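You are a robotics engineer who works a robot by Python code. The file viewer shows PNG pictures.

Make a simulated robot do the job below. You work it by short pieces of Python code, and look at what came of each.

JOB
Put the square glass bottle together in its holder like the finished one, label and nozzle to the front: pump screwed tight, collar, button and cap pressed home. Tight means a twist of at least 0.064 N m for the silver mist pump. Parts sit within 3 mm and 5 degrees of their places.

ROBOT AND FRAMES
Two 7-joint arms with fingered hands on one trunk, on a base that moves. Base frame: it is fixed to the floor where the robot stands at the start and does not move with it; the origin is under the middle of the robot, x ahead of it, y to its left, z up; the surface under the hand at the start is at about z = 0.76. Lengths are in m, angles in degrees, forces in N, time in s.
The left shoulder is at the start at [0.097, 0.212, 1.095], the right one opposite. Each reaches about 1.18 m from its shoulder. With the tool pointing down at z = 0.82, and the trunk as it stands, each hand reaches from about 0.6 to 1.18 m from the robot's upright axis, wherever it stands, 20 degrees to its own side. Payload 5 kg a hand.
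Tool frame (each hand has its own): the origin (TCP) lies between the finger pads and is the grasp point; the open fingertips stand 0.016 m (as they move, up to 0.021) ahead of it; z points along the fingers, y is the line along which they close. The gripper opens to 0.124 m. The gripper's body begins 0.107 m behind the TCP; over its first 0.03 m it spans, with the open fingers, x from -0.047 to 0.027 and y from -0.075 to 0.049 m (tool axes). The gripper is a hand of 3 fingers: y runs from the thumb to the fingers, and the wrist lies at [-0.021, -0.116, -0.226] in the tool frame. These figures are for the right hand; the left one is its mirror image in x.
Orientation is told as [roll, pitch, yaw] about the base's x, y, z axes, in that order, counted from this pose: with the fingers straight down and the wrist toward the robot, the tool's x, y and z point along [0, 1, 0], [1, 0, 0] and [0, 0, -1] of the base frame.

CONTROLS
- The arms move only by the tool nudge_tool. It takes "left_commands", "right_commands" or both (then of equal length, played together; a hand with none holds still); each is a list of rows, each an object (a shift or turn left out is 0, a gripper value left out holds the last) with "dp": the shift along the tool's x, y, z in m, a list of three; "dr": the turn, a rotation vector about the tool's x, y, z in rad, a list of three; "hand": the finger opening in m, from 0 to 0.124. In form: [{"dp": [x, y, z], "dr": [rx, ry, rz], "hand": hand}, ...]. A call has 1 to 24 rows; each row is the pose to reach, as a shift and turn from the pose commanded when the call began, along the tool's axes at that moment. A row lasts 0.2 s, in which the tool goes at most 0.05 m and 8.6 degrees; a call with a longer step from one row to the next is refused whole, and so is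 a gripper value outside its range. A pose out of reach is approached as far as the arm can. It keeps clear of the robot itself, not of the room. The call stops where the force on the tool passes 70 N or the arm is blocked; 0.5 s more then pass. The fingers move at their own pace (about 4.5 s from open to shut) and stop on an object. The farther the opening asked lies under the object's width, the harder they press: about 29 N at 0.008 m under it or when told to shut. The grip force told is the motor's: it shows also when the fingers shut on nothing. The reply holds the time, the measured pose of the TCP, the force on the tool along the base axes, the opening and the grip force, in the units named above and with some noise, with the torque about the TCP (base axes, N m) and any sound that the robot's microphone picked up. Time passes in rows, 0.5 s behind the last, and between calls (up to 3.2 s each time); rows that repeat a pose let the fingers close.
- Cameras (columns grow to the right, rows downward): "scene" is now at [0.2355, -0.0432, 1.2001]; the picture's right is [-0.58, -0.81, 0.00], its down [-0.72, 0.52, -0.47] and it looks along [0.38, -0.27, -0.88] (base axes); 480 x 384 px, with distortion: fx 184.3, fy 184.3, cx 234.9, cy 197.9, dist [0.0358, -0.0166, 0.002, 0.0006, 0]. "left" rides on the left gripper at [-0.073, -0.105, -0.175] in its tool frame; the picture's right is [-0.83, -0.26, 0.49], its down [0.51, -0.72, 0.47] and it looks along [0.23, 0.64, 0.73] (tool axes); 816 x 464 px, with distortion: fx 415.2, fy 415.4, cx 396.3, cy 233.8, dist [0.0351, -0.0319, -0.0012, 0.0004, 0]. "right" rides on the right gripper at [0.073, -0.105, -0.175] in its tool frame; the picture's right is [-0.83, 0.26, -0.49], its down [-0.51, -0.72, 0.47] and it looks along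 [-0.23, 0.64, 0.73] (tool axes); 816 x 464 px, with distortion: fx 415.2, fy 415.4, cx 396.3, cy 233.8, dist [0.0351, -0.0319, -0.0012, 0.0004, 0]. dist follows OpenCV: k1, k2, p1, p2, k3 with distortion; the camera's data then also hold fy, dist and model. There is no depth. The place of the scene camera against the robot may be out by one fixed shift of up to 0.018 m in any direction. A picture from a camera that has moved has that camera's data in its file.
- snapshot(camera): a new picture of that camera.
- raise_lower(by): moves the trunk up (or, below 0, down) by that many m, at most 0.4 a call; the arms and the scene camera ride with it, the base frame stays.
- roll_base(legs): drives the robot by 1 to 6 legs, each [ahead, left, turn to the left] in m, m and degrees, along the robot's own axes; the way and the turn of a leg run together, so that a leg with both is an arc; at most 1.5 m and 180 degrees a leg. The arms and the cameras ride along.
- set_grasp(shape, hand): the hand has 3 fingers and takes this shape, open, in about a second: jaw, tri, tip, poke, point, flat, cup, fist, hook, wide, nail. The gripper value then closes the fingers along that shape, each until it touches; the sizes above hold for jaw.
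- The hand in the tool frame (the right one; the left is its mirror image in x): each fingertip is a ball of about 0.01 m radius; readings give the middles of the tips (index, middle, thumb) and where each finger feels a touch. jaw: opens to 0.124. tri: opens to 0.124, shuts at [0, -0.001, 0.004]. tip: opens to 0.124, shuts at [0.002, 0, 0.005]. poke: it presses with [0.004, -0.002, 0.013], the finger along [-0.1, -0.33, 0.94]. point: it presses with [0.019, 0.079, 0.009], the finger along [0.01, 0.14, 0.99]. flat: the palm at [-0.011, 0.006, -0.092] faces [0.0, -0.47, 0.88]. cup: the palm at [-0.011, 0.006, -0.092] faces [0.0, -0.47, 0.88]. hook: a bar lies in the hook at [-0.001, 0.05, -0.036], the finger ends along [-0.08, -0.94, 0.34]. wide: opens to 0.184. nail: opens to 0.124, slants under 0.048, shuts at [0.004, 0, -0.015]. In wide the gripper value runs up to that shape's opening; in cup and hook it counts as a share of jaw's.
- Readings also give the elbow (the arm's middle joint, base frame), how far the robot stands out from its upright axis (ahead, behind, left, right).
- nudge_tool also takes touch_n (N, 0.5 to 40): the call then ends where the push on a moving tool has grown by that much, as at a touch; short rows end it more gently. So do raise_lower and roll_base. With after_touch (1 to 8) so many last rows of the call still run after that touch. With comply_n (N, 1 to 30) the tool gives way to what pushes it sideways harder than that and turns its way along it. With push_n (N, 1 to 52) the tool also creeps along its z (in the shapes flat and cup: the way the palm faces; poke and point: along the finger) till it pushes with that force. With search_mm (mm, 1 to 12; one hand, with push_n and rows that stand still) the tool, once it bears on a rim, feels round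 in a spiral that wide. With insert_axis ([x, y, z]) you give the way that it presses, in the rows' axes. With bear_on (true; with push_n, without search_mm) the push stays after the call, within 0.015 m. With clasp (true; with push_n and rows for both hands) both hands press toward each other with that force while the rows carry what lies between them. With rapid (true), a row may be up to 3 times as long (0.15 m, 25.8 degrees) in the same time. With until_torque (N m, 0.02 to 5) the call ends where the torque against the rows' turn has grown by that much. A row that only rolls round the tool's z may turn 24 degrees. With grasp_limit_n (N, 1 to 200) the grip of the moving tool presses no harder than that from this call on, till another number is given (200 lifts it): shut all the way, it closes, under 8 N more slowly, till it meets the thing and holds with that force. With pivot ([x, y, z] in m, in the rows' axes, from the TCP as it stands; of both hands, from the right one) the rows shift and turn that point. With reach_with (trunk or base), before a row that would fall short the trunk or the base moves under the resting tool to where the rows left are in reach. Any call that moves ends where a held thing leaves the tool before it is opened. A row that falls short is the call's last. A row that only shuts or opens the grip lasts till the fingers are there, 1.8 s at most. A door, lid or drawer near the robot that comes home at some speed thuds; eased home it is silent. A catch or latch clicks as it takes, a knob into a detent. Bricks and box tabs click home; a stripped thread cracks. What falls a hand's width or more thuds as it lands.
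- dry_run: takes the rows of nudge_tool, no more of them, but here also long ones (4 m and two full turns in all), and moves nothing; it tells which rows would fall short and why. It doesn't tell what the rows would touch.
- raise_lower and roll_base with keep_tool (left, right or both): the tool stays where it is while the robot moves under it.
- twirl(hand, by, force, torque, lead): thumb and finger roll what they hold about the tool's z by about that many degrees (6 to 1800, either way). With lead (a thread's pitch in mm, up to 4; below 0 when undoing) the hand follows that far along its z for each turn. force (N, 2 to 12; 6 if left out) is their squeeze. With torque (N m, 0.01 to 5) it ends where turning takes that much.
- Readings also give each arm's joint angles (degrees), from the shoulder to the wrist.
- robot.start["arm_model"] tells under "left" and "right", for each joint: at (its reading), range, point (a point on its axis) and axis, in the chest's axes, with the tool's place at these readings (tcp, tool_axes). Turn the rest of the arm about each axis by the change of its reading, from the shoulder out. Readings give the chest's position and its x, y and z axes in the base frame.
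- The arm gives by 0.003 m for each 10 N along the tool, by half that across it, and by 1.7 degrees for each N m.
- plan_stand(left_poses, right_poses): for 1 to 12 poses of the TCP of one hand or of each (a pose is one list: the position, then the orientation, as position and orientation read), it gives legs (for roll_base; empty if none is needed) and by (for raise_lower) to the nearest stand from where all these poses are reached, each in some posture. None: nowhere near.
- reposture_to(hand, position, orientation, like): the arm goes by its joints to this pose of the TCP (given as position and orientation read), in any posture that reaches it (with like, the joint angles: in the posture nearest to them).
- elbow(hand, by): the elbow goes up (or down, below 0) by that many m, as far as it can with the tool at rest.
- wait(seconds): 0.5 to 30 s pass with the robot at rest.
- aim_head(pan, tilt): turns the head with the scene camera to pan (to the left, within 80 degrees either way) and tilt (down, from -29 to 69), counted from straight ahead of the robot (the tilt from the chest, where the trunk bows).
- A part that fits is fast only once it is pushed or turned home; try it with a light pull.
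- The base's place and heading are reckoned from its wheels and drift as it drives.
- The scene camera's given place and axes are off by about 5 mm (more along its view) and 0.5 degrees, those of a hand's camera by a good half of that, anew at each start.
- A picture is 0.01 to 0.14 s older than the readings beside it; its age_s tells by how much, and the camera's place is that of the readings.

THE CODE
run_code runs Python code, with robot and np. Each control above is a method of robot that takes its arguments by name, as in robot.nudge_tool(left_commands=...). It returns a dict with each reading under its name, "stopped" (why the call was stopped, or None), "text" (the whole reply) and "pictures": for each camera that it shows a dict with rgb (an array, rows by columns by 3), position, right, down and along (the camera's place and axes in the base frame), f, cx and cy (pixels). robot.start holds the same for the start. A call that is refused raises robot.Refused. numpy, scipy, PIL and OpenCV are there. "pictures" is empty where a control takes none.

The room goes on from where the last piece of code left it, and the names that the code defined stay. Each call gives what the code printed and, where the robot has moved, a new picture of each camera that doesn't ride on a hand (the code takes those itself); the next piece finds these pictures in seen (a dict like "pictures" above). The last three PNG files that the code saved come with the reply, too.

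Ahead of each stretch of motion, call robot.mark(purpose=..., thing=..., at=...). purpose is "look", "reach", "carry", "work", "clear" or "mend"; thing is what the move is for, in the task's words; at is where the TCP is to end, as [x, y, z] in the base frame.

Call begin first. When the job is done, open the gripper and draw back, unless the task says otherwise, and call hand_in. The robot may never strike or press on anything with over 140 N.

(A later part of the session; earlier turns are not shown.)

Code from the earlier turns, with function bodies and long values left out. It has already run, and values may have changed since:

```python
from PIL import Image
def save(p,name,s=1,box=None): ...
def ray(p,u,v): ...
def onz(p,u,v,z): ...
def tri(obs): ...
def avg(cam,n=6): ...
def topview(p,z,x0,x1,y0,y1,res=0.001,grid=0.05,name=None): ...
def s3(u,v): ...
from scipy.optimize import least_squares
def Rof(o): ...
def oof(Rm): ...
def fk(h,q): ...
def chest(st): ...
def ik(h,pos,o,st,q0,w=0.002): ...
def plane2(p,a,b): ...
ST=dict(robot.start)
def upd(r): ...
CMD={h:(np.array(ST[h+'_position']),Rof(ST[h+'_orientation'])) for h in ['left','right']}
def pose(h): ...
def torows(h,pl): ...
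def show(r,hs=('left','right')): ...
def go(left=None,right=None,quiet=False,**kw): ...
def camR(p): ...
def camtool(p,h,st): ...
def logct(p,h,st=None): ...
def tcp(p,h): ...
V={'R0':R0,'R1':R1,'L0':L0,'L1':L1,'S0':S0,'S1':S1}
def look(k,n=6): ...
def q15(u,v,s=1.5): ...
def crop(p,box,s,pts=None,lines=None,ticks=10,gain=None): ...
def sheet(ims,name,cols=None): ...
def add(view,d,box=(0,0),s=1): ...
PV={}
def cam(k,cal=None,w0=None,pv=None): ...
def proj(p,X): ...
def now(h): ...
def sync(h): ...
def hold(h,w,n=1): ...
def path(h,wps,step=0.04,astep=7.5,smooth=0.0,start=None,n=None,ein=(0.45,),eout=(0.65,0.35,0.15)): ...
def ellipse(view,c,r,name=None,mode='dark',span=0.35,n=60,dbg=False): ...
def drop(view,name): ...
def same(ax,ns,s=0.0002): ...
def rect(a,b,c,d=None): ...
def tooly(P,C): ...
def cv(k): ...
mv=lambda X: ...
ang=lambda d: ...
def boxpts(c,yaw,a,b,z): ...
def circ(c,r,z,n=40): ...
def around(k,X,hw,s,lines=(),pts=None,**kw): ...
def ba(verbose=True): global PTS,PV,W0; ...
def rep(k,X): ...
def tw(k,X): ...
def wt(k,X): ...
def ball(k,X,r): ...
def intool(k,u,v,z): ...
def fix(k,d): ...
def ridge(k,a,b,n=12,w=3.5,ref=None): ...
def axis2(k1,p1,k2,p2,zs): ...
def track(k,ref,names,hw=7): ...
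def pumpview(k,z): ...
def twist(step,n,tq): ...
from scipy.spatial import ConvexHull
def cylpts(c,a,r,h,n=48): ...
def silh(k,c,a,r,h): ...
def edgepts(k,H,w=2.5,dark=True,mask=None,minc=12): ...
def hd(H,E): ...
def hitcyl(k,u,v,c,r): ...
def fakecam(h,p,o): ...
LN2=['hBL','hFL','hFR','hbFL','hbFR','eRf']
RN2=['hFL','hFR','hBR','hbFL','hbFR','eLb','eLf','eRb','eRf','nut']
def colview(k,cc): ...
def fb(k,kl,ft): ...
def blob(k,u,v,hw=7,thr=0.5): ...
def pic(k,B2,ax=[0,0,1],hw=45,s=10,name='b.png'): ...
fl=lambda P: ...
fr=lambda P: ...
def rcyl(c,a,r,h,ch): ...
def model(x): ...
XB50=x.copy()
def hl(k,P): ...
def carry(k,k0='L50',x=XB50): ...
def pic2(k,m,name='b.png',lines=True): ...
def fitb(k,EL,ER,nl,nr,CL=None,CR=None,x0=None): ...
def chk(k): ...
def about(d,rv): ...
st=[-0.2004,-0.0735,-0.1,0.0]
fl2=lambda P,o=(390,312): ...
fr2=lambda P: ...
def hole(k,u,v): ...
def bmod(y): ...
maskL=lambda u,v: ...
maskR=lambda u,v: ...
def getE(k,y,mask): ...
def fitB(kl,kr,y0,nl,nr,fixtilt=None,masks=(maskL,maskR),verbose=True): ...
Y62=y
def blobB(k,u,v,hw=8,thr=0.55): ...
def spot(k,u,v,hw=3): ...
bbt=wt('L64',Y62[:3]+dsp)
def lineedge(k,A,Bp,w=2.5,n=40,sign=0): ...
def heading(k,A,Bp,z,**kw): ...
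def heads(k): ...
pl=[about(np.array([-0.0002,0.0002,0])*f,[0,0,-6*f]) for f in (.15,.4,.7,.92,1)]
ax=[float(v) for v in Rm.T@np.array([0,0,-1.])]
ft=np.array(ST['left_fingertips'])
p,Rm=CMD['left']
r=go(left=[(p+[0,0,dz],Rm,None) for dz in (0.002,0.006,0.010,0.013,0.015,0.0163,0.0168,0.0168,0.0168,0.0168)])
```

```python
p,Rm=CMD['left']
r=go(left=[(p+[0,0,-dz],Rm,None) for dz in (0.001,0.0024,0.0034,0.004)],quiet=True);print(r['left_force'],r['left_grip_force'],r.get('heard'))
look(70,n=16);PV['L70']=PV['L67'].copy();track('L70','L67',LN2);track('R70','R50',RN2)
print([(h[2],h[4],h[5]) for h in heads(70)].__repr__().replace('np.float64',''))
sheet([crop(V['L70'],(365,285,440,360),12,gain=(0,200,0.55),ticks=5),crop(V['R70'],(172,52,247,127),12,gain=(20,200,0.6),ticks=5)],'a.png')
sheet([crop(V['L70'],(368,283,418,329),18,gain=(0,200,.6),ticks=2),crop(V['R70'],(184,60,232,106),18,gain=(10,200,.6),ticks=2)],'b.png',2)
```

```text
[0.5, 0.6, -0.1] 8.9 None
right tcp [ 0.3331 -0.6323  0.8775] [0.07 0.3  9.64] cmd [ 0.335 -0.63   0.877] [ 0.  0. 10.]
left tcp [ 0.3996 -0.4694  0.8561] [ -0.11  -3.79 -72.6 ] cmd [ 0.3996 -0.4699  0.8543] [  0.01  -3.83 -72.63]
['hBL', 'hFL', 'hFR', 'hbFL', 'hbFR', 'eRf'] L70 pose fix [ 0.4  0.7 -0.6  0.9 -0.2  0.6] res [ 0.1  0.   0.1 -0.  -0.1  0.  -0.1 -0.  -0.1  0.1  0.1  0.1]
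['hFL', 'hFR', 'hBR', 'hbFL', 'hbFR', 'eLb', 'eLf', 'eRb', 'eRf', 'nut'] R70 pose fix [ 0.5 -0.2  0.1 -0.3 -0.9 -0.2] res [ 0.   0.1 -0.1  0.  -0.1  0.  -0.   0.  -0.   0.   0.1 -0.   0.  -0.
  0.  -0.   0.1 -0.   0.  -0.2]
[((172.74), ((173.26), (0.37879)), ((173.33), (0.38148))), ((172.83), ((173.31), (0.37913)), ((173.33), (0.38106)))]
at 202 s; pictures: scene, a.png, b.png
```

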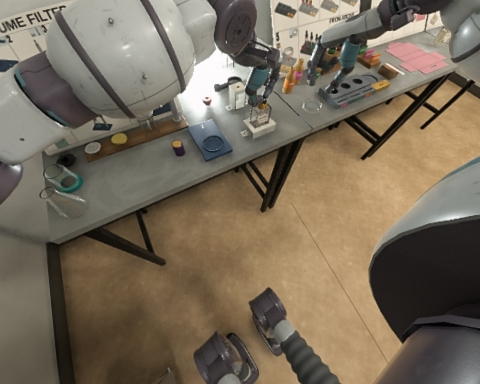

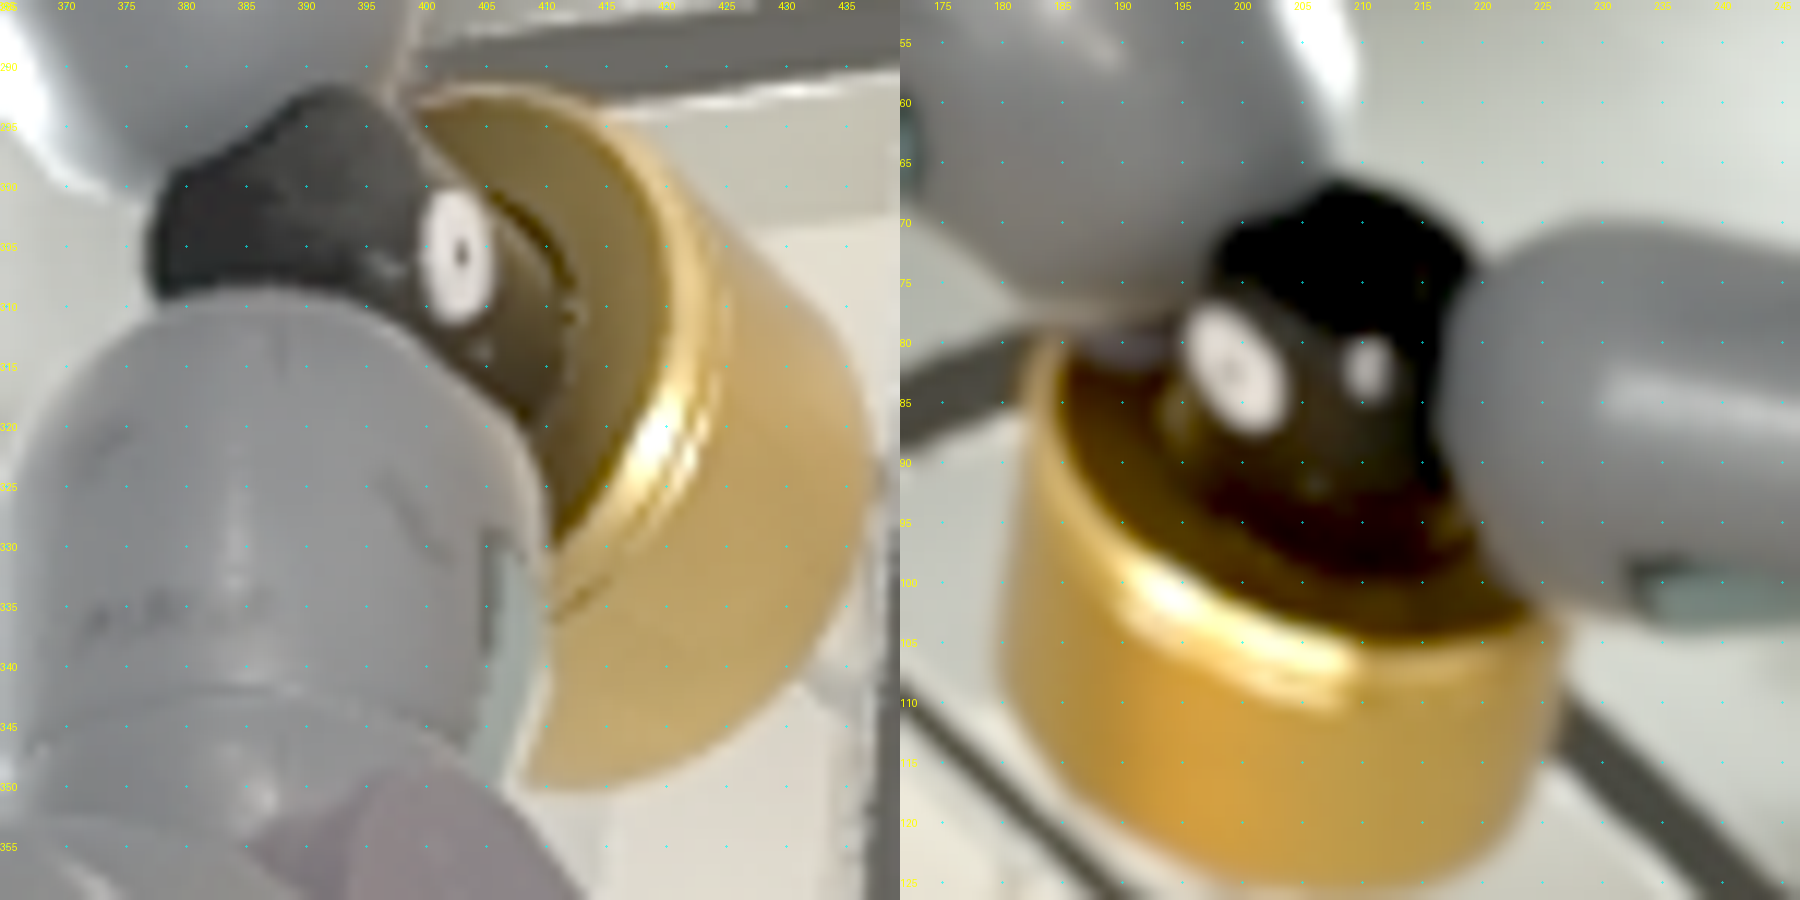

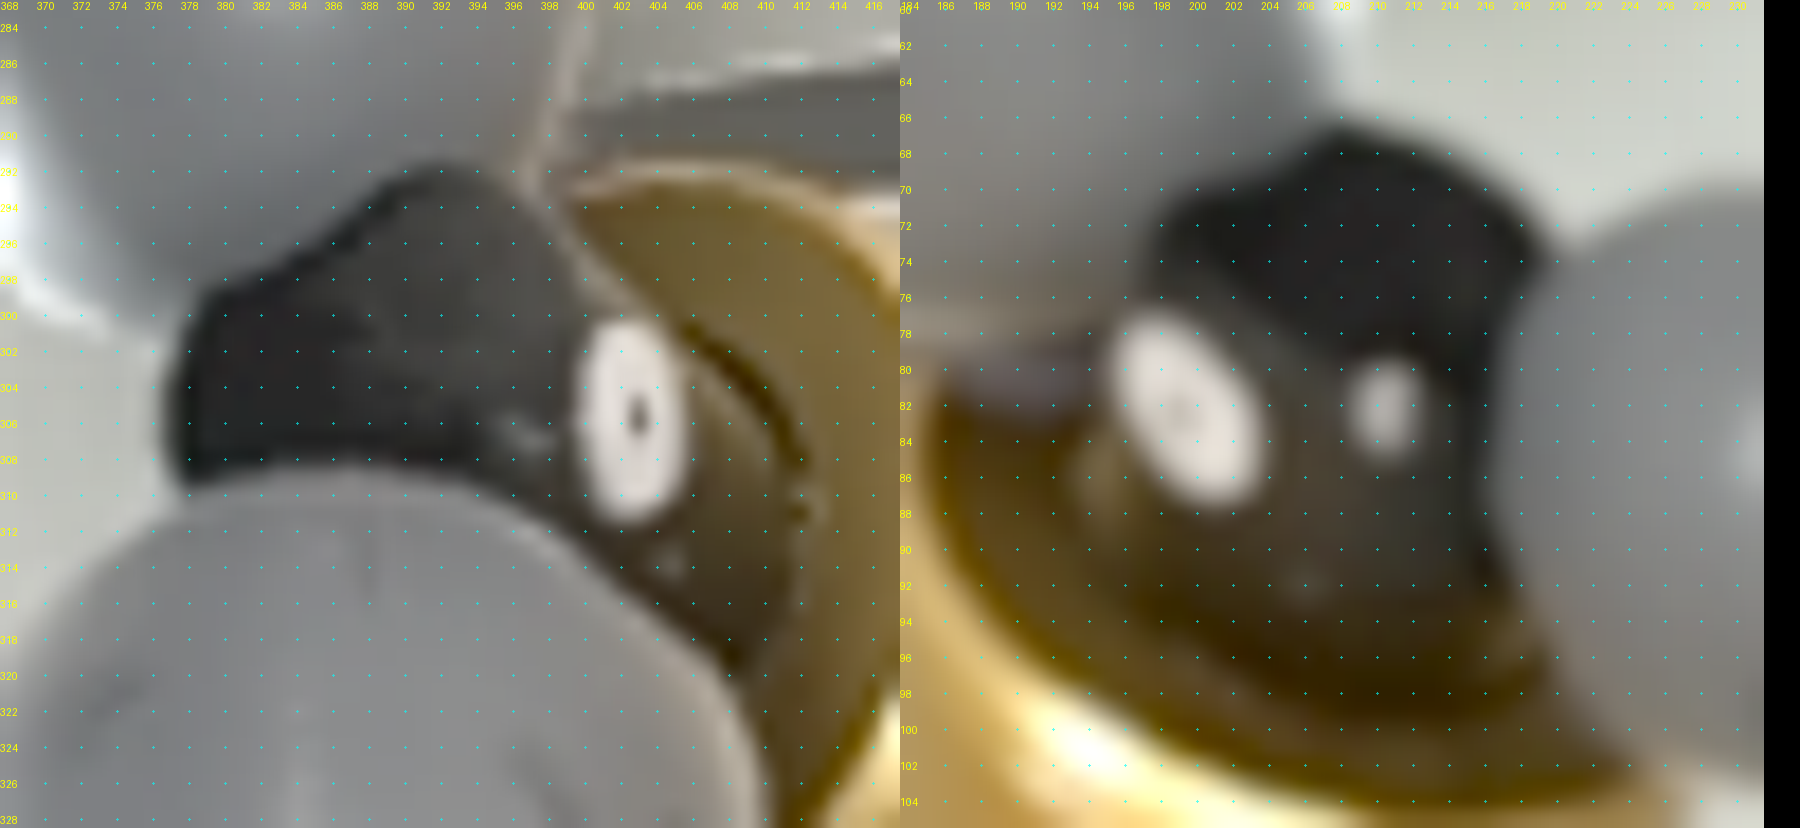

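```python
hr=hole('R70',199.2,82.3)[0];hL=hole('L70',402.9,305.6)[0];print(hr,hL,spot('R70',210.5,82.3),blobB('R70',*hr,thr=.7),blobB('L70',*hL,thr=.7))
mL=lambda u,v:(u<379 and 300<v<308.5) or (391<u<401 and v<298) or (u>408 and 303<v<318)
mR=lambda u,v:(208.5<u<219 and v<73) or (199<u<219 and v>94) or (u<199 and 72<v<76)
y0=Y62.copy();y0[:5]=[0.3939,-0.4681,0.8703,0,0]
y,EE=fitB('L70','R70',y0,hL,hr,fixtilt=.002,masks=(mL,mR))
y,EE=fitB('L70','R70',y0,hL,hr,masks=(mL,mR));Y70=y
P,n=bmod(y)
def fitC(k,mskL,mskR,c0=None):
    x=XB50.copy();kk=['L%d'%k,'R%d'%k]
    if c0 is not None: x[:3]=c0
    for it in range(2):
        EC=[edgepts(q,ConvexHull(proj(cv(q),model(x)['col'])),w=2,dark=[-1,0,1],mask=mk,minc=4) for q,mk in zip(kk,(mskL,mskR))]
        def res(z):
            x2=x.copy();x2[:3]=z[:3];x2[10]=z[3];return np.r_[np.concatenate([hd(ConvexHull(proj(cv(q),model(x2)['col'])),e) for q,e in zip(kk,EC)])/.4,(z[3]-.0128)/.0002]
        s=least_squares(res,np.r_[x[:3],x[10]],x_scale=.001,loss='soft_l1');x[:3]=s.x[:3];x[10]=s.x[3]
    print('collar',(s.x*1000).round(2),[len(e) for e in EC],np.sqrt((s.fun**2).mean()).round(2));return x
xc=fitC(70,lambda u,v:(u>400 and v<300) or u>411,lambda u,v:(u<190 and v>82) or v>105)
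print('button top - collar',(y[:3]-xc[:3])*1000,'nozzle az about collar',ang(n-xc[:3]))
xc62=fitC(62,lambda u,v:(u>440 and v<360) or (u>430 and v>380),lambda u,v:(u<196) or v>105 or (u>222 and 84<v<89))
print('62: button top - collar',(Y62[:3]-xc62[:3])*1000,'nozzle az about collar',ang(bmod(Y62)[1]-xc62[:3]))
sheet([crop(V['L70'],(368,283,418,329),18,gain=(0,200,.6),ticks=2,lines=[hl('L70',P)],pts=EE['L70']),crop(V['R70'],(184,60,232,106),18,gain=(10,200,.6),ticks=2,lines=[hl('R70',P)],pts=EE['R70'])],'b.png',2)
for az in (165,169,173,177):
    d=np.array([np.cos(np.radians(az)),np.sin(np.radians(az)),0]);o=[]
    for k in ('R70','L70'):
        q=proj(cv(k),cylpts(n,d,0.0026,0)[0][:-1]);w,e=np.linalg.eigh(np.cov(q.T));o.append((k,float(round(np.sqrt(w[0]/w[1]),3)),float(round(ang(e[:,1])%180,1))))
    print(az,o)
```

```text
[199.14  82.38] [402.98 305.76] [210.3768  82.2567] (array([199.52,  82.3 ]), array([2.67, 4.92]), np.float64(0.543), np.float64(56.9)) (array([402.66, 305.54]), array([2.46, 5.21]), np.float64(0.473), np.float64(86.1))
top [ 0.3939 -0.4686  0.8706] tilt [0.  0.1] az 170.7 +- 0.7 r,h,ch,nh,nr [ 6.66 13.35  1.05  3.95  7.03] bias [ 0.07 -0.02] cost 35.3 57
top [ 0.3938 -0.4683  0.8707] tilt [0.4 4.9] az 170.2 +- 0.8 r,h,ch,nh,nr [ 6.51 13.48  0.8   4.06  6.86] bias [ 0.07 -0.04] cost 26.2 57
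collar [ 393.99 -468.24  857.69   12.54] [63, 64] 1.23
button top - collar [-0.2213 -0.0852 13.029 ] nozzle az about collar 173.9965076121975
collar [ 394.3  -468.    856.69   12.52] [46, 78] 0.83
62: button top - collar [-0.9519 -0.7298 15.2169] nozzle az about collar 174.19387005349267
165 [('R70', 0.45, 66.7), ('L70', 0.541, 92.3)]
169 [('R70', 0.476, 63.1), ('L70', 0.518, 88.1)]
173 [('R70', 0.5, 59.5), ('L70', 0.493, 84.0)]
177 [('R70', 0.52, 55.9), ('L70', 0.466, 80.0)]
at 202 s; pictures: b.png
```

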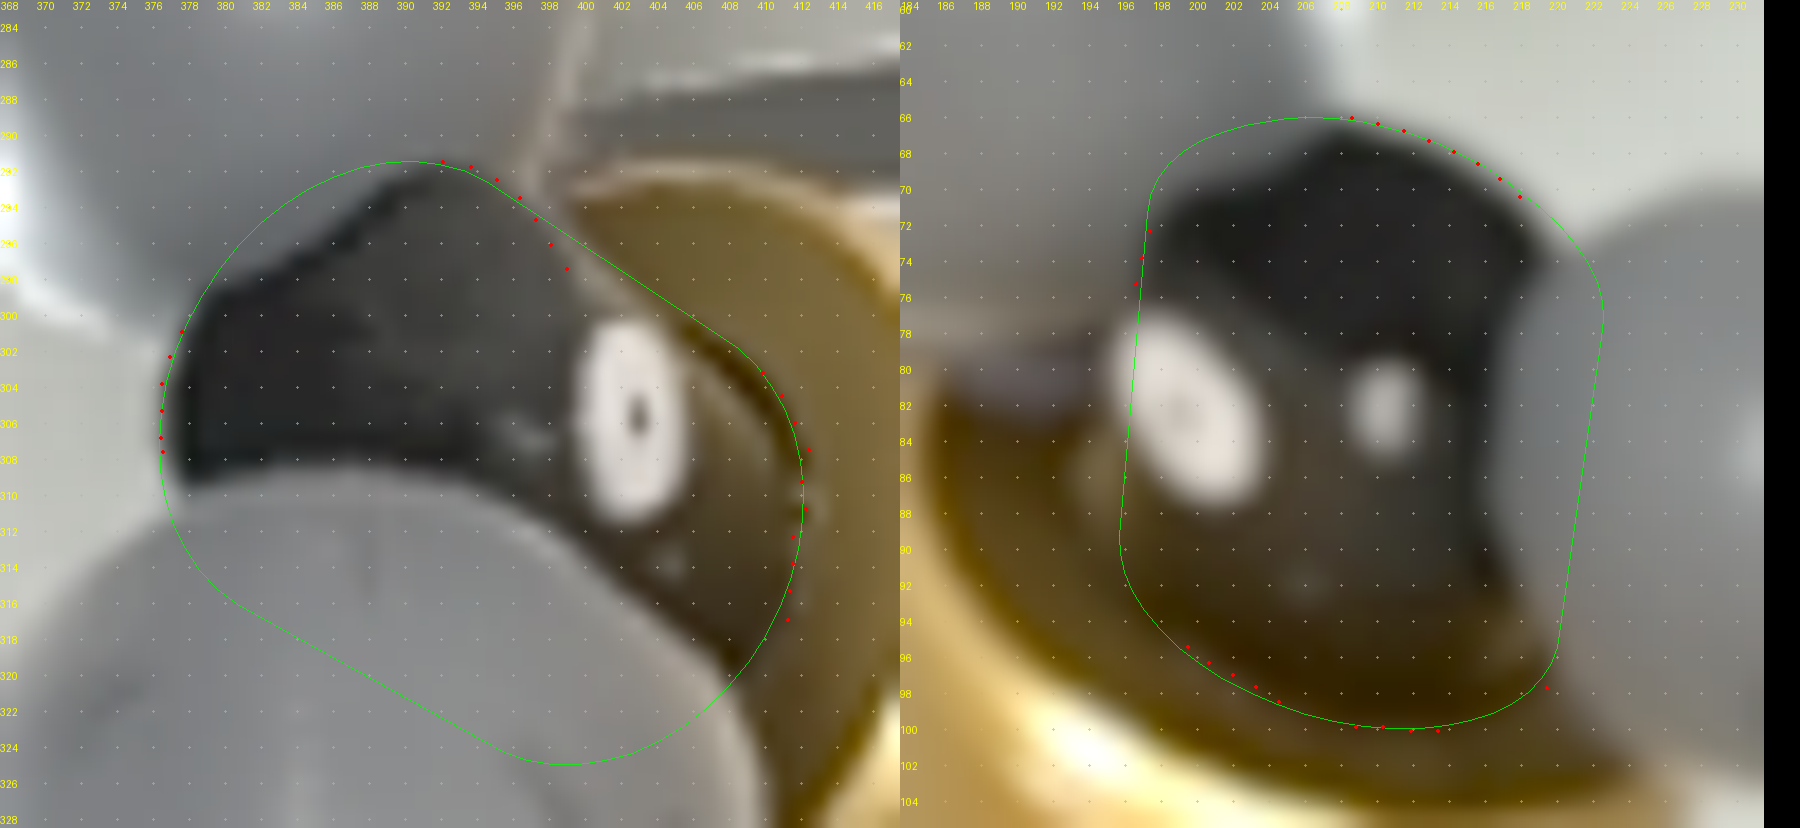

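```python
for k in range(31,38):
    s=V['L%d'%k]['st'];print(k,s['t'],s['left_position'],s['left_orientation'],s['left_shape'],s['left_width'],s['left_fingertips'],s['left_elbow'])
CAP=PTS['cap'].copy()
q0=np.array(ST['left_joint angles'])
for yaw in (-60,-72,-80,-90):
    for P_ in ([0.447,-0.207,0.7915],[0.447,-0.207,0.90],[0.388,-0.468,0.92],[0.388,-0.468,0.868]):
        q,e,mg,el=ik('left',P_,[0,0,yaw],st,q0);cp,ca=chest(st);pts=fk('left',q)[2];print(yaw,P_,q.round(0),round(e,4),round(mg),el.round(3),[(ca@x+cp).round(3) for x in pts[4:6]])
ims=[]
for k in ('L31','L32','L35','S70','R61'):
    X=CAP if k!='R61' else onz(cv(k),488,45,0.85);uv=proj(cv(k),X)[0];print(k,uv)
    if 0<uv[0]<816 and 0<uv[1]<464: ims.append(around(k,X-[0,0,.01],40,8))
sheet(ims,'b.png')
```

```text
31 107.5 [0.4491, -0.2602, 0.8963] [-0.2, 0.0, -89.9] jaw 0.0147 [[-0.0075, 0.012, 0.0043], [0.0159, 0.0182, 0.0054], [-0.0009, -0.0187, 0.0024]] [0.3422, 0.2403, 0.9462]
32 110.0 [0.4491, -0.2601, 0.8963] [-0.2, 0.0, -89.9] jaw 0.0142 [[-0.0075, 0.012, 0.0043], [0.0146, 0.0178, 0.0054], [-0.0005, -0.0192, 0.0031]] [0.3422, 0.2403, 0.9462]
33 112.7 [0.4489, -0.2602, 0.8964] [-0.2, 0.0, -89.9] jaw 0.0142 [[-0.0075, 0.012, 0.0043], [0.0146, 0.0178, 0.0054], [-0.0005, -0.0192, 0.0031]] [0.3422, 0.2403, 0.9462]
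34 118.2 [0.449, -0.2602, 0.8963] [-0.2, 0.0, -89.9] jaw 0.0133 [[-0.0076, 0.0122, 0.0047], [0.0146, 0.0178, 0.0054], [0.0005, -0.0181, 0.0027]] [0.3422, 0.2403, 0.9462]
35 123.6 [0.449, -0.2601, 0.8964] [-0.2, 0.0, -89.9] jaw 0.0133 [[-0.0076, 0.0122, 0.0047], [0.0146, 0.0178, 0.0054], [0.0005, -0.0181, 0.0027]] [0.3431, 0.2407, 0.9459]
36 127.6 [0.3866, -0.4676, 0.8839] [-0.1, 0.1, -89.9] jaw 0.0133 [[-0.0076, 0.0122, 0.0047], [0.0146, 0.0178, 0.0054], [0.0005, -0.0181, 0.0027]] [0.3712, 0.0868, 1.0382]
37 128.4 [0.386, -0.4665, 0.8752] [-0.1, 0.0, -89.9] jaw 0.0133 [[-0.0076, 0.0122, 0.0047], [0.0146, 0.0178, 0.0054], [0.0005, -0.0181, 0.0027]] [0.3716, 0.0849, 1.0323]
-60 [0.447, -0.207, 0.7915] [106.  28. -77. 113.  60. -65.  24.] 0.0 31 [0.312 0.332 0.952] [array([0.366, 0.197, 0.967]), array([ 0.408, -0.096,  1.017])]
-60 [0.447, -0.207, 0.9] [116.  28. -75. 114.  70. -69.  26.] 0.0 30 [0.332 0.329 1.028] [array([0.38 , 0.195, 1.057]), array([ 0.408, -0.096,  1.126])]
-60 [0.388, -0.468, 0.92] [124.  -2. -82.  96.  65. -69.  41.] 0.0 21 [0.374 0.081 1.083] [array([ 0.39 , -0.063,  1.102]), array([ 0.349, -0.357,  1.146])]
-60 [0.388, -0.468, 0.868] [119.  -2. -84.  96.  60. -68.  41.] 0.0 21 [0.371 0.082 1.042] [array([ 0.388, -0.062,  1.056]), array([ 0.349, -0.357,  1.094])]
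-72 [0.447, -0.207, 0.7915] [105.  28. -75. 110.  70. -64.   7.] 0.0 34 [0.311 0.33  0.947] [array([0.373, 0.199, 0.963]), array([ 0.431, -0.09 ,  1.017])]
-72 [0.447, -0.207, 0.9] [114.  28. -73. 111.  78. -68.  10.] 0.0 33 [0.331 0.328 1.018] [array([0.387, 0.197, 1.05 ]), array([ 0.431, -0.09 ,  1.126])]
-72 [0.388, -0.468, 0.92] [122.  -2. -80.  93.  72. -66.  25.] 0.0 21 [0.374 0.086 1.071] [array([ 0.398, -0.057,  1.094]), array([ 0.372, -0.351,  1.146])]
-72 [0.388, -0.468, 0.868] [117.  -2. -82.  94.  68. -64.  25.] 0.0 21 [0.37  0.088 1.033] [array([ 0.395, -0.055,  1.049]), array([ 0.372, -0.351,  1.094])]
-80 [0.447, -0.207, 0.7915] [105.  27. -74. 108.  76. -64.  -4.] 0.0 36 [0.312 0.327 0.946] [array([0.379, 0.198, 0.962]), array([ 0.448, -0.089,  1.017])]
-80 [0.447, -0.207, 0.9] [114.  27. -72. 109.  84. -68.  -1.] 0.0 35 [0.332 0.324 1.014] [array([0.393, 0.195, 1.047]), array([ 0.448, -0.089,  1.126])]
-80 [0.388, -0.468, 0.92] [121.  -2. -79.  91.  77. -65.  14.] 0.0 21 [0.373 0.085 1.066] [array([ 0.403, -0.056,  1.089]), array([ 0.389, -0.35 ,  1.146])]
-80 [0.388, -0.468, 0.868] [117.  -2. -81.  92.  73. -63.  13.] 0.0 21 [0.37  0.088 1.028] [array([ 0.4  , -0.054,  1.046]), array([ 0.389, -0.35 ,  1.094])]
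-90 [0.447, -0.207, 0.7915] [105.  26. -74. 105.  84. -65. -17.] 0.0 39 [0.316 0.319 0.946] [array([0.387, 0.193, 0.962]), array([ 0.468, -0.091,  1.017])]
-90 [0.447, -0.207, 0.9] [113.  26. -71. 105.  91. -70. -14.] 0.0 39 [0.335 0.316 1.011] [array([0.401, 0.19 , 1.045]), array([ 0.468, -0.091,  1.126])]
-90 [0.388, -0.468, 0.92] [121.  -2. -79.  88.  85. -64.  -0.] 0.0 21 [0.373 0.081 1.061] [array([ 0.409, -0.058,  1.086]), array([ 0.409, -0.352,  1.146])]
-90 [0.388, -0.468, 0.868] [116.  -2. -80.  89.  81. -63.  -1.] 0.0 21 [0.369 0.084 1.025] [array([ 0.406, -0.056,  1.043]), array([ 0.409, -0.352,  1.094])]
L31 [489.5533 449.4724]
L32 [489.6358 449.275 ]
L35 [489.4584 449.2154]
S70 [175.388  143.9387]
R61 [488.  45.]
at 202 s; pictures: none, as the robot has not moved
```

```python
p,Rm=CMD['left']
robot.mark(purpose='clear',thing='button',at=[float(v) for v in p+[0.004,0.012,0.048]])
q=p-[0,0,0.0007]
pl=[(q,Rm,None),(q,Rm,0.028)]+path('left',[(p+[0,0,0.024],Rm),(p+[0.004,0.012,0.048],[0,-2,-70])],step=0.016,smooth=0.6,start=(q,Rm))
r=go(left=pl);print('heard',r.get('heard'))
look(71,n=20);PV['L71']=PV['L67'].copy();track('L71','L67',LN2);track('R71','R50',RN2)
print([(h[2],h[4],h[5]) for h in heads(71)].__repr__().replace('np.float64',''))
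print(proj(cv('L71'),[0.394,-0.468,0.865]))
sheet([around('L71',np.array([0.394,-0.468,0.865]),23,18,gain=(0,200,.6),ticks=2),crop(V['R71'],(184,60,232,106),18,gain=(10,200,.6),ticks=2)],'b.png',2)
sheet([Image.fromarray(V['L71']['rgb']),Image.fromarray(V['R71']['rgb'])],'a.png',1)
```

```text
t 204.9 stopped: None
   left_position: [0.4047, -0.4565, 0.9038]
   left_orientation: [0.0, -2.0, -69.8]
   left_force: [0.1, -0.5, -0.8]
   left_moment: [0.02, -0.01, 0.01]
   left_width: 0.0285
   left_grip_force: 0.0
   left_shape: nail
   left_fingertips: [[-0.0038, 0.0249, -0.014], [0.0138, -0.0034, -0.0567], [-0.0028, -0.0248, -0.0168]]
   left_joint angles: [119.4, 0.5, -79.9, 95.4, 68.2, -65.0, 26.2]
   left_elbow: [0.3729, 0.1024, 1.0475]
   left joints allow a turn about the tool's z of: [120.0, -120.0]
   robot x, y, heading: [-0.2004, -0.0735, -0.1]
   chest position: [-0.1177, -0.0777, 1.105]
heard None
right tcp [ 0.333  -0.6323  0.8775] [0.07 0.29 9.64] cmd [ 0.335 -0.63   0.877] [ 0.  0. 10.]
left tcp [ 0.4042 -0.4566  0.9031] [ -0.01  -1.87 -69.72] cmd [ 0.4036 -0.4579  0.9023] [  0.  -2. -70.]
['hBL', 'hFL', 'hFR', 'hbFL', 'hbFR', 'eRf'] L71 pose fix [ 0.3  0.2  0.2 -0.  -0.4 -0.2] res [ 0.   0.   0.1  0.1 -0.1  0.1 -0.3  0.1 -0.2 -0.3  0.4 -0.1]
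['hFL', 'hFR', 'hBR', 'hbFL', 'hbFR', 'eLb', 'eLf', 'eRb', 'eRf', 'nut'] R71 pose fix [ 0.5 -0.2  0.2 -0.4 -1.   0.1] res [-0.   0.1 -0.1  0.   0.  -0.   0.   0.1  0.1  0.1  0.  -0.1  0.   0.
 -0.  -0.1 -0.1 -0.1  0.1 -0.1]
[((172.92), ((173.35), (0.37903)), ((173.15), (0.3821))), ((172.82), ((173.38), (0.37983)), ((173.49), (0.38174)))]
[[441.6415 319.8682]]
at 205 s; pictures: scene, b.png, a.png
```

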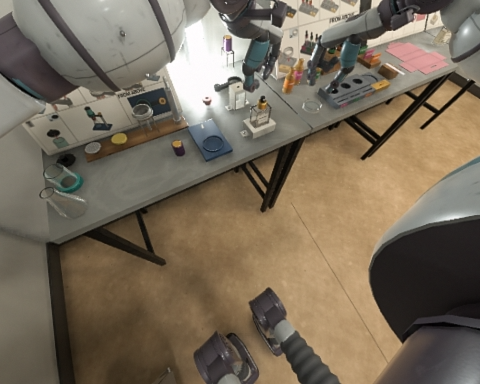

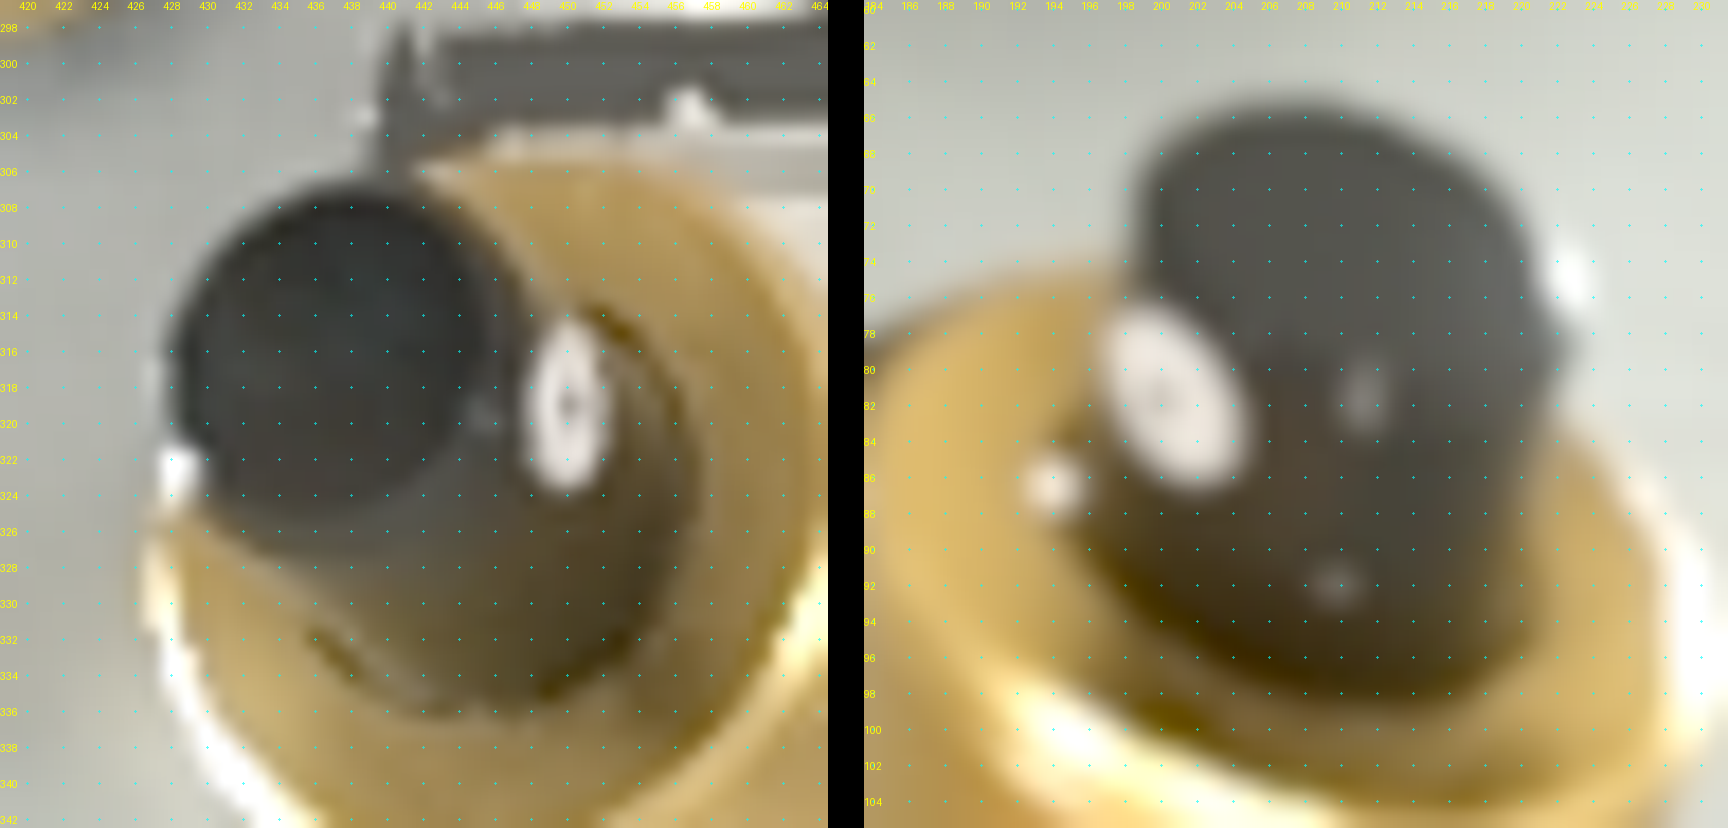

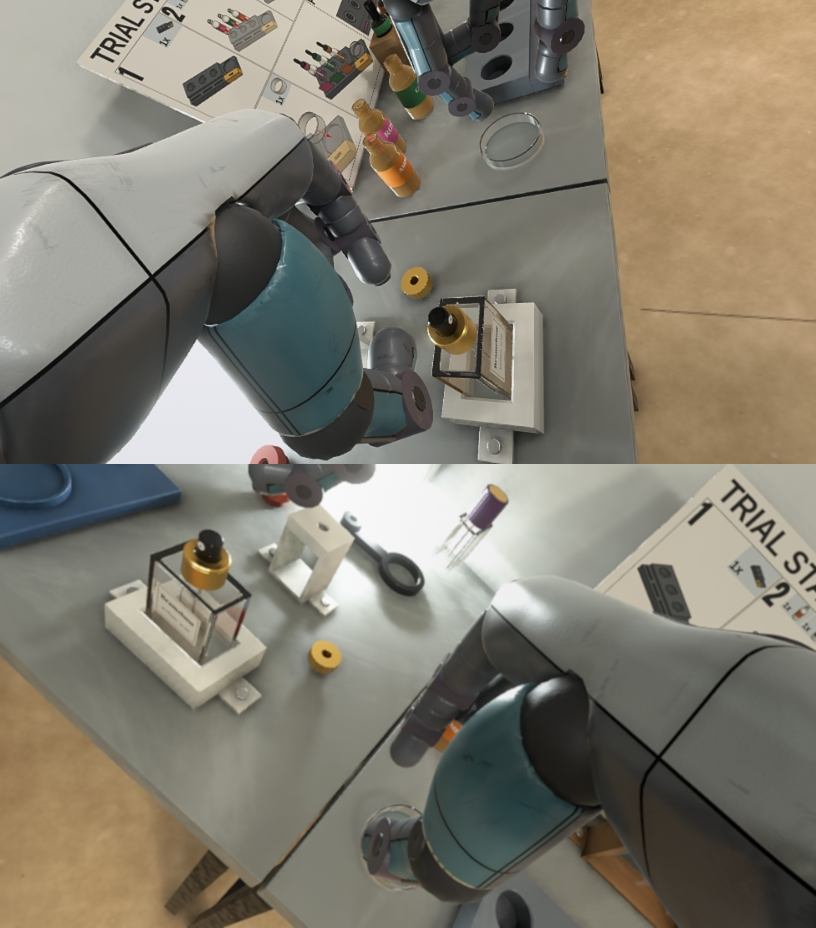

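```python
hr=hole('R71',200.2,81.5)[0];hL=hole('L71',450.1,318.9)[0];print(hr,hL,spot('R71',211.3,81.6),blobB('R71',*hr,thr=.78),blobB('L71',*hL,thr=.75))
mL=lambda u,v:not(u<431 and 320<v<326) and not(u>448 and v<322) and not(434<u<443 and v>329)
mR=lambda u,v:not(u<200 and 75<v<92) and not(u>219.5 and 70.5<v<79)
y0=Y62.copy();y0[:5]=[0.3945,-0.4681,0.8703,0,0]
y,EE=fitB('L71','R71',y0,hL,hr,masks=(mL,mR))
y,EE=fitB('L71','R71',y0,hL,hr,fixtilt=.002,masks=(mL,mR));Y71=y
P,n=bmod(y)
xc=fitC(71,lambda u,v:(u>445 and v<330) or v>340,lambda u,v:(u<196) or v>105 or (u>222 and 84<v<88))
print('button top - collar',(y[:3]-xc[:3])*1000,'nozzle az about collar',ang(n-xc[:3]))
sheet([crop(V['L71'],(419,297,465,343),18,gain=(0,200,.6),ticks=2,lines=[hl('L71',P)],pts=EE['L71']),crop(V['R71'],(184,60,232,106),18,gain=(10,200,.6),ticks=2,lines=[hl('R71',P)],pts=EE['R71'])],'b.png',2)
for az in (165,169,173,177):
    d=np.array([np.cos(np.radians(az)),np.sin(np.radians(az)),0]);o=[]
    for k in ('R71','L71'):
        q=proj(cv(k),cylpts(n,d,0.0026,0)[0][:-1]);w,e=np.linalg.eigh(np.cov(q.T));o.append((k,float(round(np.sqrt(w[0]/w[1]),3)),float(round(ang(e[:,1])%180,1))))
    print(az,o)
print('cam az',ang(cv('L71')['position']-n),ang(cv('R71')['position']-n))
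```

```text
[200.1   81.62] [450.1  319.02] [211.3812  81.505 ] (array([200.51,  81.37]), array([2.47, 4.64]), np.float64(0.533), np.float64(58.2)) (array([449.99, 319.09]), array([1.66, 4.29]), np.float64(0.388), np.float64(90.7))
top [ 0.3947 -0.4682  0.8701] tilt [-0.5 -2.4] az 171.9 +- 0.6 r,h,ch,nh,nr [ 6.4  13.78  0.46  3.72  6.74] bias [ 0.12 -0.12] cost 56.1 96
top [ 0.3948 -0.468   0.8702] tilt [-0.  -0.1] az 172.5 +- 0.6 r,h,ch,nh,nr [ 6.42 13.89  0.67  3.85  6.8 ] bias [ 0.25 -0.15] cost 70.3 99
collar [ 394.75 -468.02  857.38   12.5 ] [65, 76] 1.0
button top - collar [ 0.0093 -0.0024 12.792 ] nozzle az about collar 172.4866053269332
165 [('R71', 0.452, 66.8), ('L71', 0.45, 94.9)]
169 [('R71', 0.478, 63.2), ('L71', 0.429, 90.7)]
173 [('R71', 0.501, 59.6), ('L71', 0.406, 86.7)]
177 [('R71', 0.522, 56.0), ('L71', 0.382, 82.8)]
cam az 135.1552019556988 -146.5466371873658
at 205 s; pictures: b.png
```

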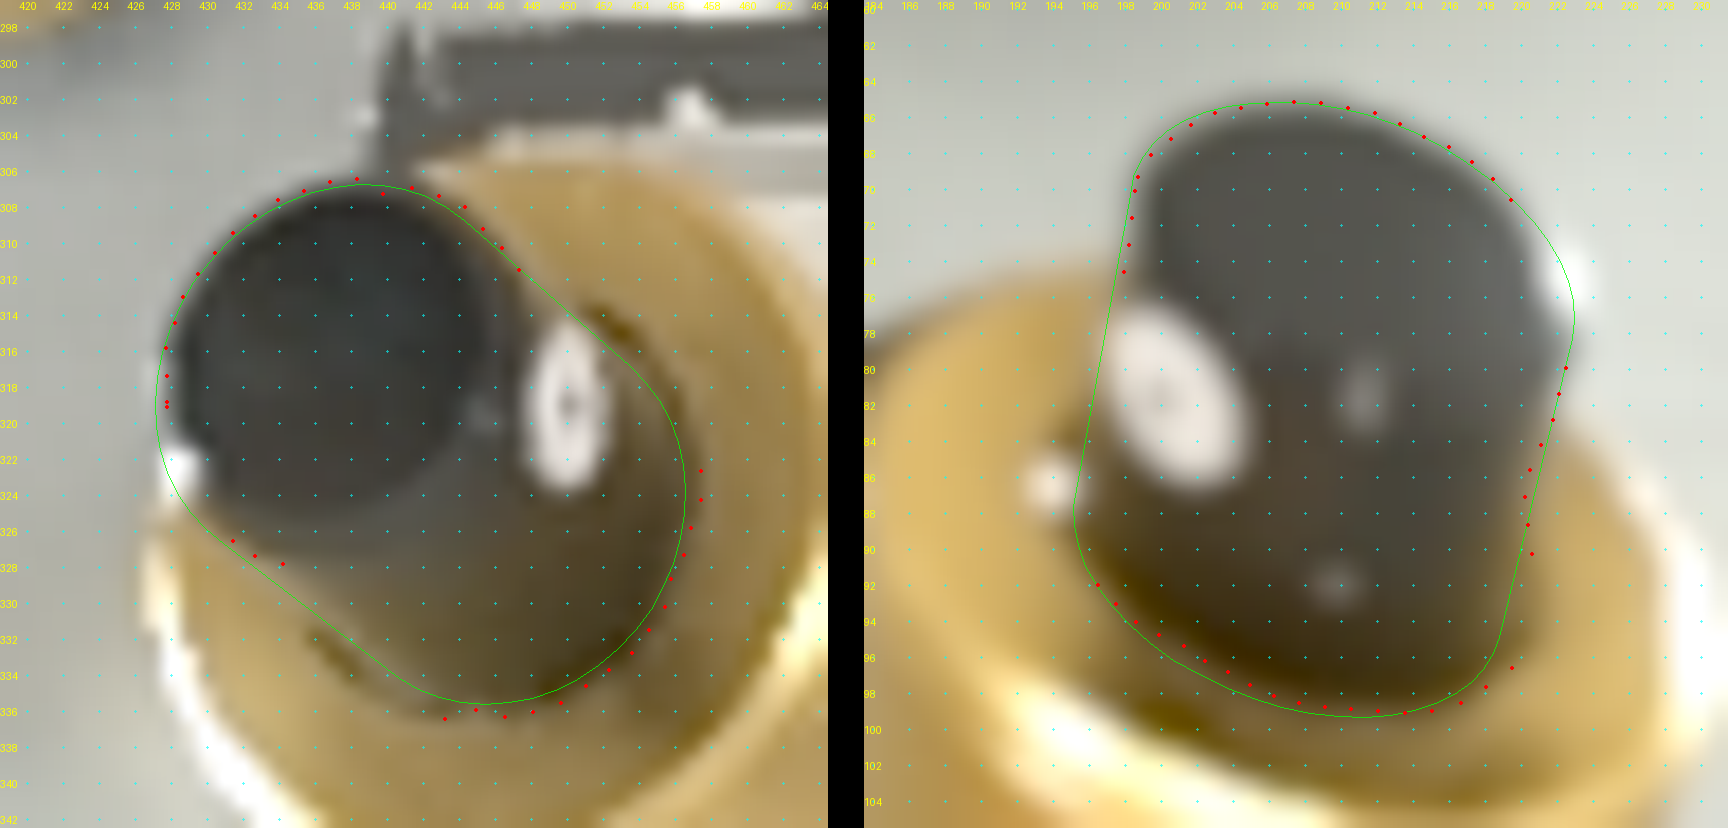

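```python
NECK=np.array([0.39478,-0.4680,0.8574])
RC=Rof([0,0,-62]);ct=np.array([0.006,0.0,0.0])
tg=np.r_[CAP[:2],0.828]-RC@ct-[0.0003,0.0012,0]
robot.mark(purpose='reach',thing='cap',at=[float(tg[0]),float(tg[1]),0.7925])
pl=path('left',[([tg[0]-0.003,tg[1]-0.02,0.885],RC,0.052),(tg,RC,0.052)],step=0.028,smooth=1.5)
d=robot.dry_run(left_commands=torows('left',pl));print(len(pl),d['text'][:300])
if d['text'].startswith('every row'):
    r=upd(robot.set_grasp(shape='jaw',hand='left'));print(r['stopped'],r['left_force'],r['left_width'])
    r=go(left=pl)
    look(72)
    print('cap in tool',wt('L72',CAP))
    sheet([Image.fromarray(V['L72']['rgb']),around('L72',CAP,58,4,lines=list(cylpts(CAP,[0,0,1],.0145,.038)))],'a.png',2)
    crop(V['S72'],(0,60,240,260),5,ticks=20).save('b.png')
```

```text
13 every row is in reach
left fingertips at the last pose, as now bent (base frame): [[0.457, -0.234, 0.843], [0.458, -0.2, 0.886], [0.434, -0.189, 0.846]]
None [1.0, 0.1, 0.2] 0.1167
t 208.8 stopped: None
   left_position: [0.449, -0.2102, 0.8283]
   left_orientation: [-0.2, 0.1, -62.1]
   left_force: [-0.7, -0.6, 0.9]
   left_moment: [-0.02, -0.02, 0.02]
   left_width: 0.051
   left_grip_force: 0.0
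   left_shape: jaw
   left_fingertips: [[-0.0073, 0.0348, 0.0045], [0.016, 0.0348, 0.0053], [-0.0002, -0.0374, 0.0044]]
   left_joint angles: [112.7, 28.8, -80.2, 113.4, 67.1, -63.1, 23.4]
   left_elbow: [0.3266, 0.3329, 1.0011]
   left joints allow a turn about the tool's z of: [190.0, -140.0]
   robot x, y, heading: [-0.2005, -0.0735, -0.1]
   chest position: [-0.1177, -0.0776, 1.1051]
right tcp [ 0.333  -0.6322  0.8775] [0.07 0.29 9.64] cmd [ 0.335 -0.63   0.877] [ 0.  0. 10.]
left tcp [ 0.4477 -0.2104  0.8288] [ -0.27   0.11 -62.14] cmd [ 0.4481 -0.2111  0.828 ] [  0.   0. -62.]
cap in tool [ 0.007  -0.0001  0.0314]
at 209 s; pictures: scene, a.png, b.png
```

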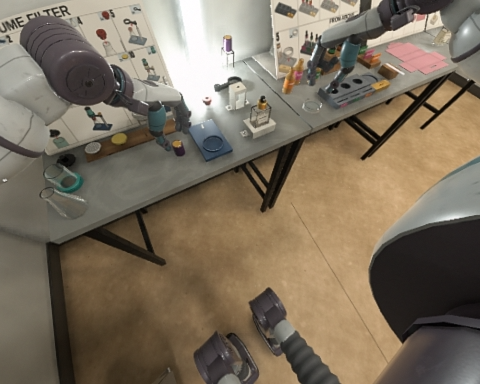

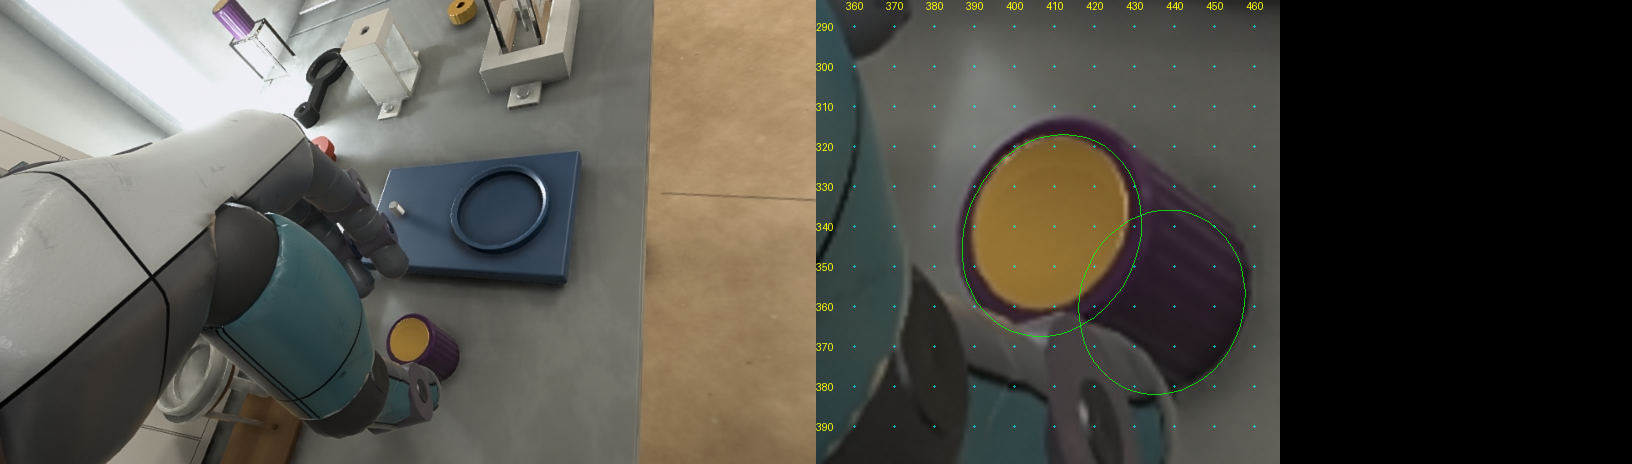

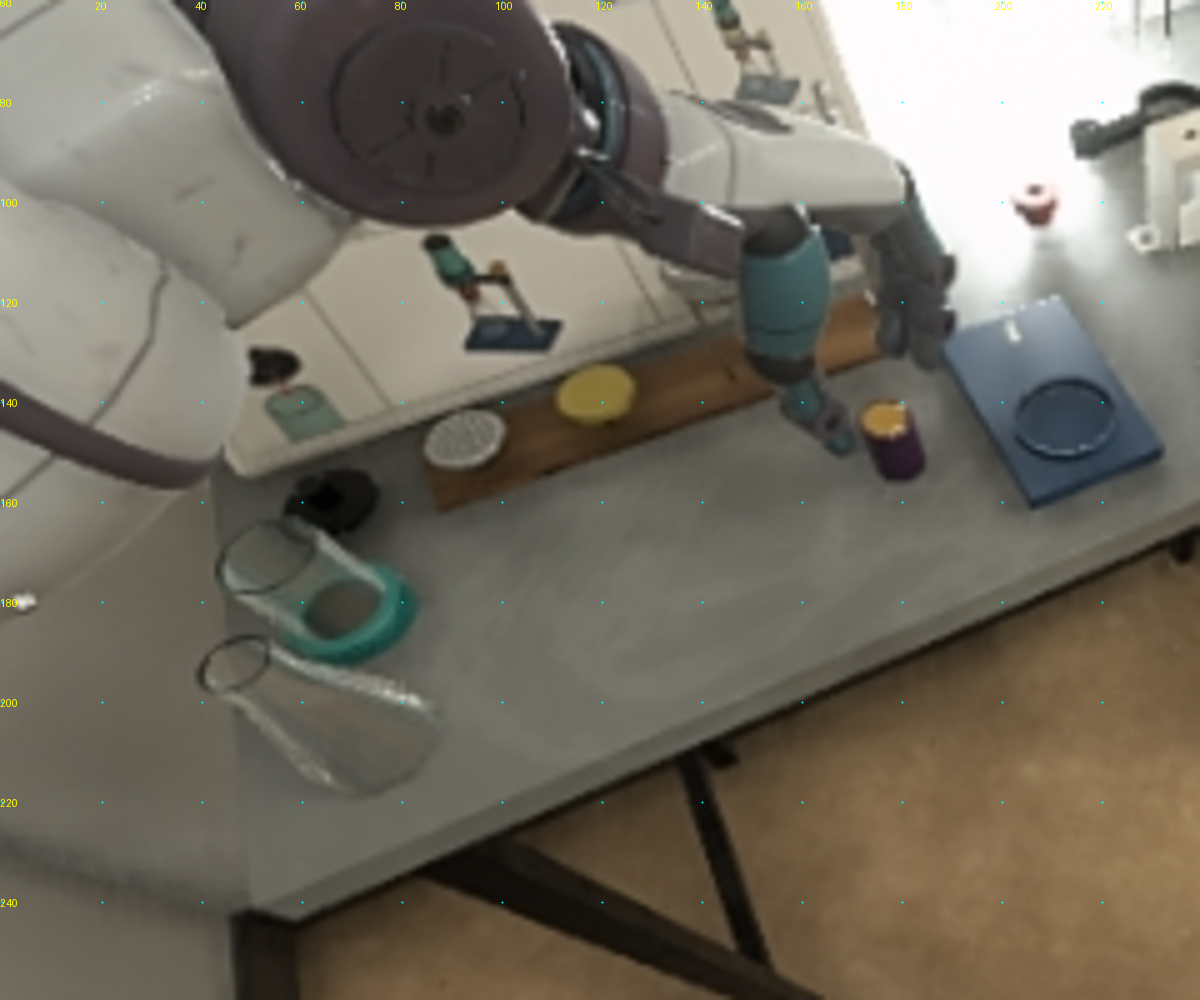

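```python
uv=proj(cv('L72'),np.array([PTS[n] for n in ('hFL','hBL','hbFL','eLf','eLb','shole','nut')]));print(uv)
def fitcap(k,c0,mask):
    y=np.r_[c0[:2],0.038,0.015]
    for it in range(3):
        P=lambda y:rcyl(np.r_[y[:2],0.7597+y[2]],[0,0,1],y[3],y[2],0.001)
        Ec=edgepts(k,ConvexHull(proj(cv(k),P(y))),w=4.5 if it==0 else 2,dark=[0,1,0],mask=mask,minc=4)
        s=least_squares(lambda y:np.r_[hd(ConvexHull(proj(cv(k),P(y))),Ec)/.4,(y[2]-.038)/.002],y,x_scale=.001,loss='soft_l1');y=s.x
    print(y,np.sqrt((s.fun**2).mean()));return y,P(y),Ec
yc,Pc,Ec=fitcap('L72',CAP,lambda u,v:not(v>360 and u<442))
sheet([crop(V['L72'],(375,300,475,400),8,gain=(0,200,.7),lines=[hl('L72',Pc)],pts=Ec),crop(V['L72'],(440,0,600,160),5,pts=uv)],'b.png')
CAP2=np.r_[yc[:2],0.7597+yc[2]];print(wt('L72',CAP2))
```

```text
[[563.011   53.4246]
 [478.9012  73.1283]
 [569.3143  80.1276]
 [537.7039 103.4086]
 [506.7441 108.8999]
 [363.3512  33.822 ]
 [460.1538   5.8763]]
[ 0.454  -0.2086  0.0379  0.0157] 0.43026102107291464
[0.0066 0.0014 0.0312]
at 209 s; pictures: b.png
```

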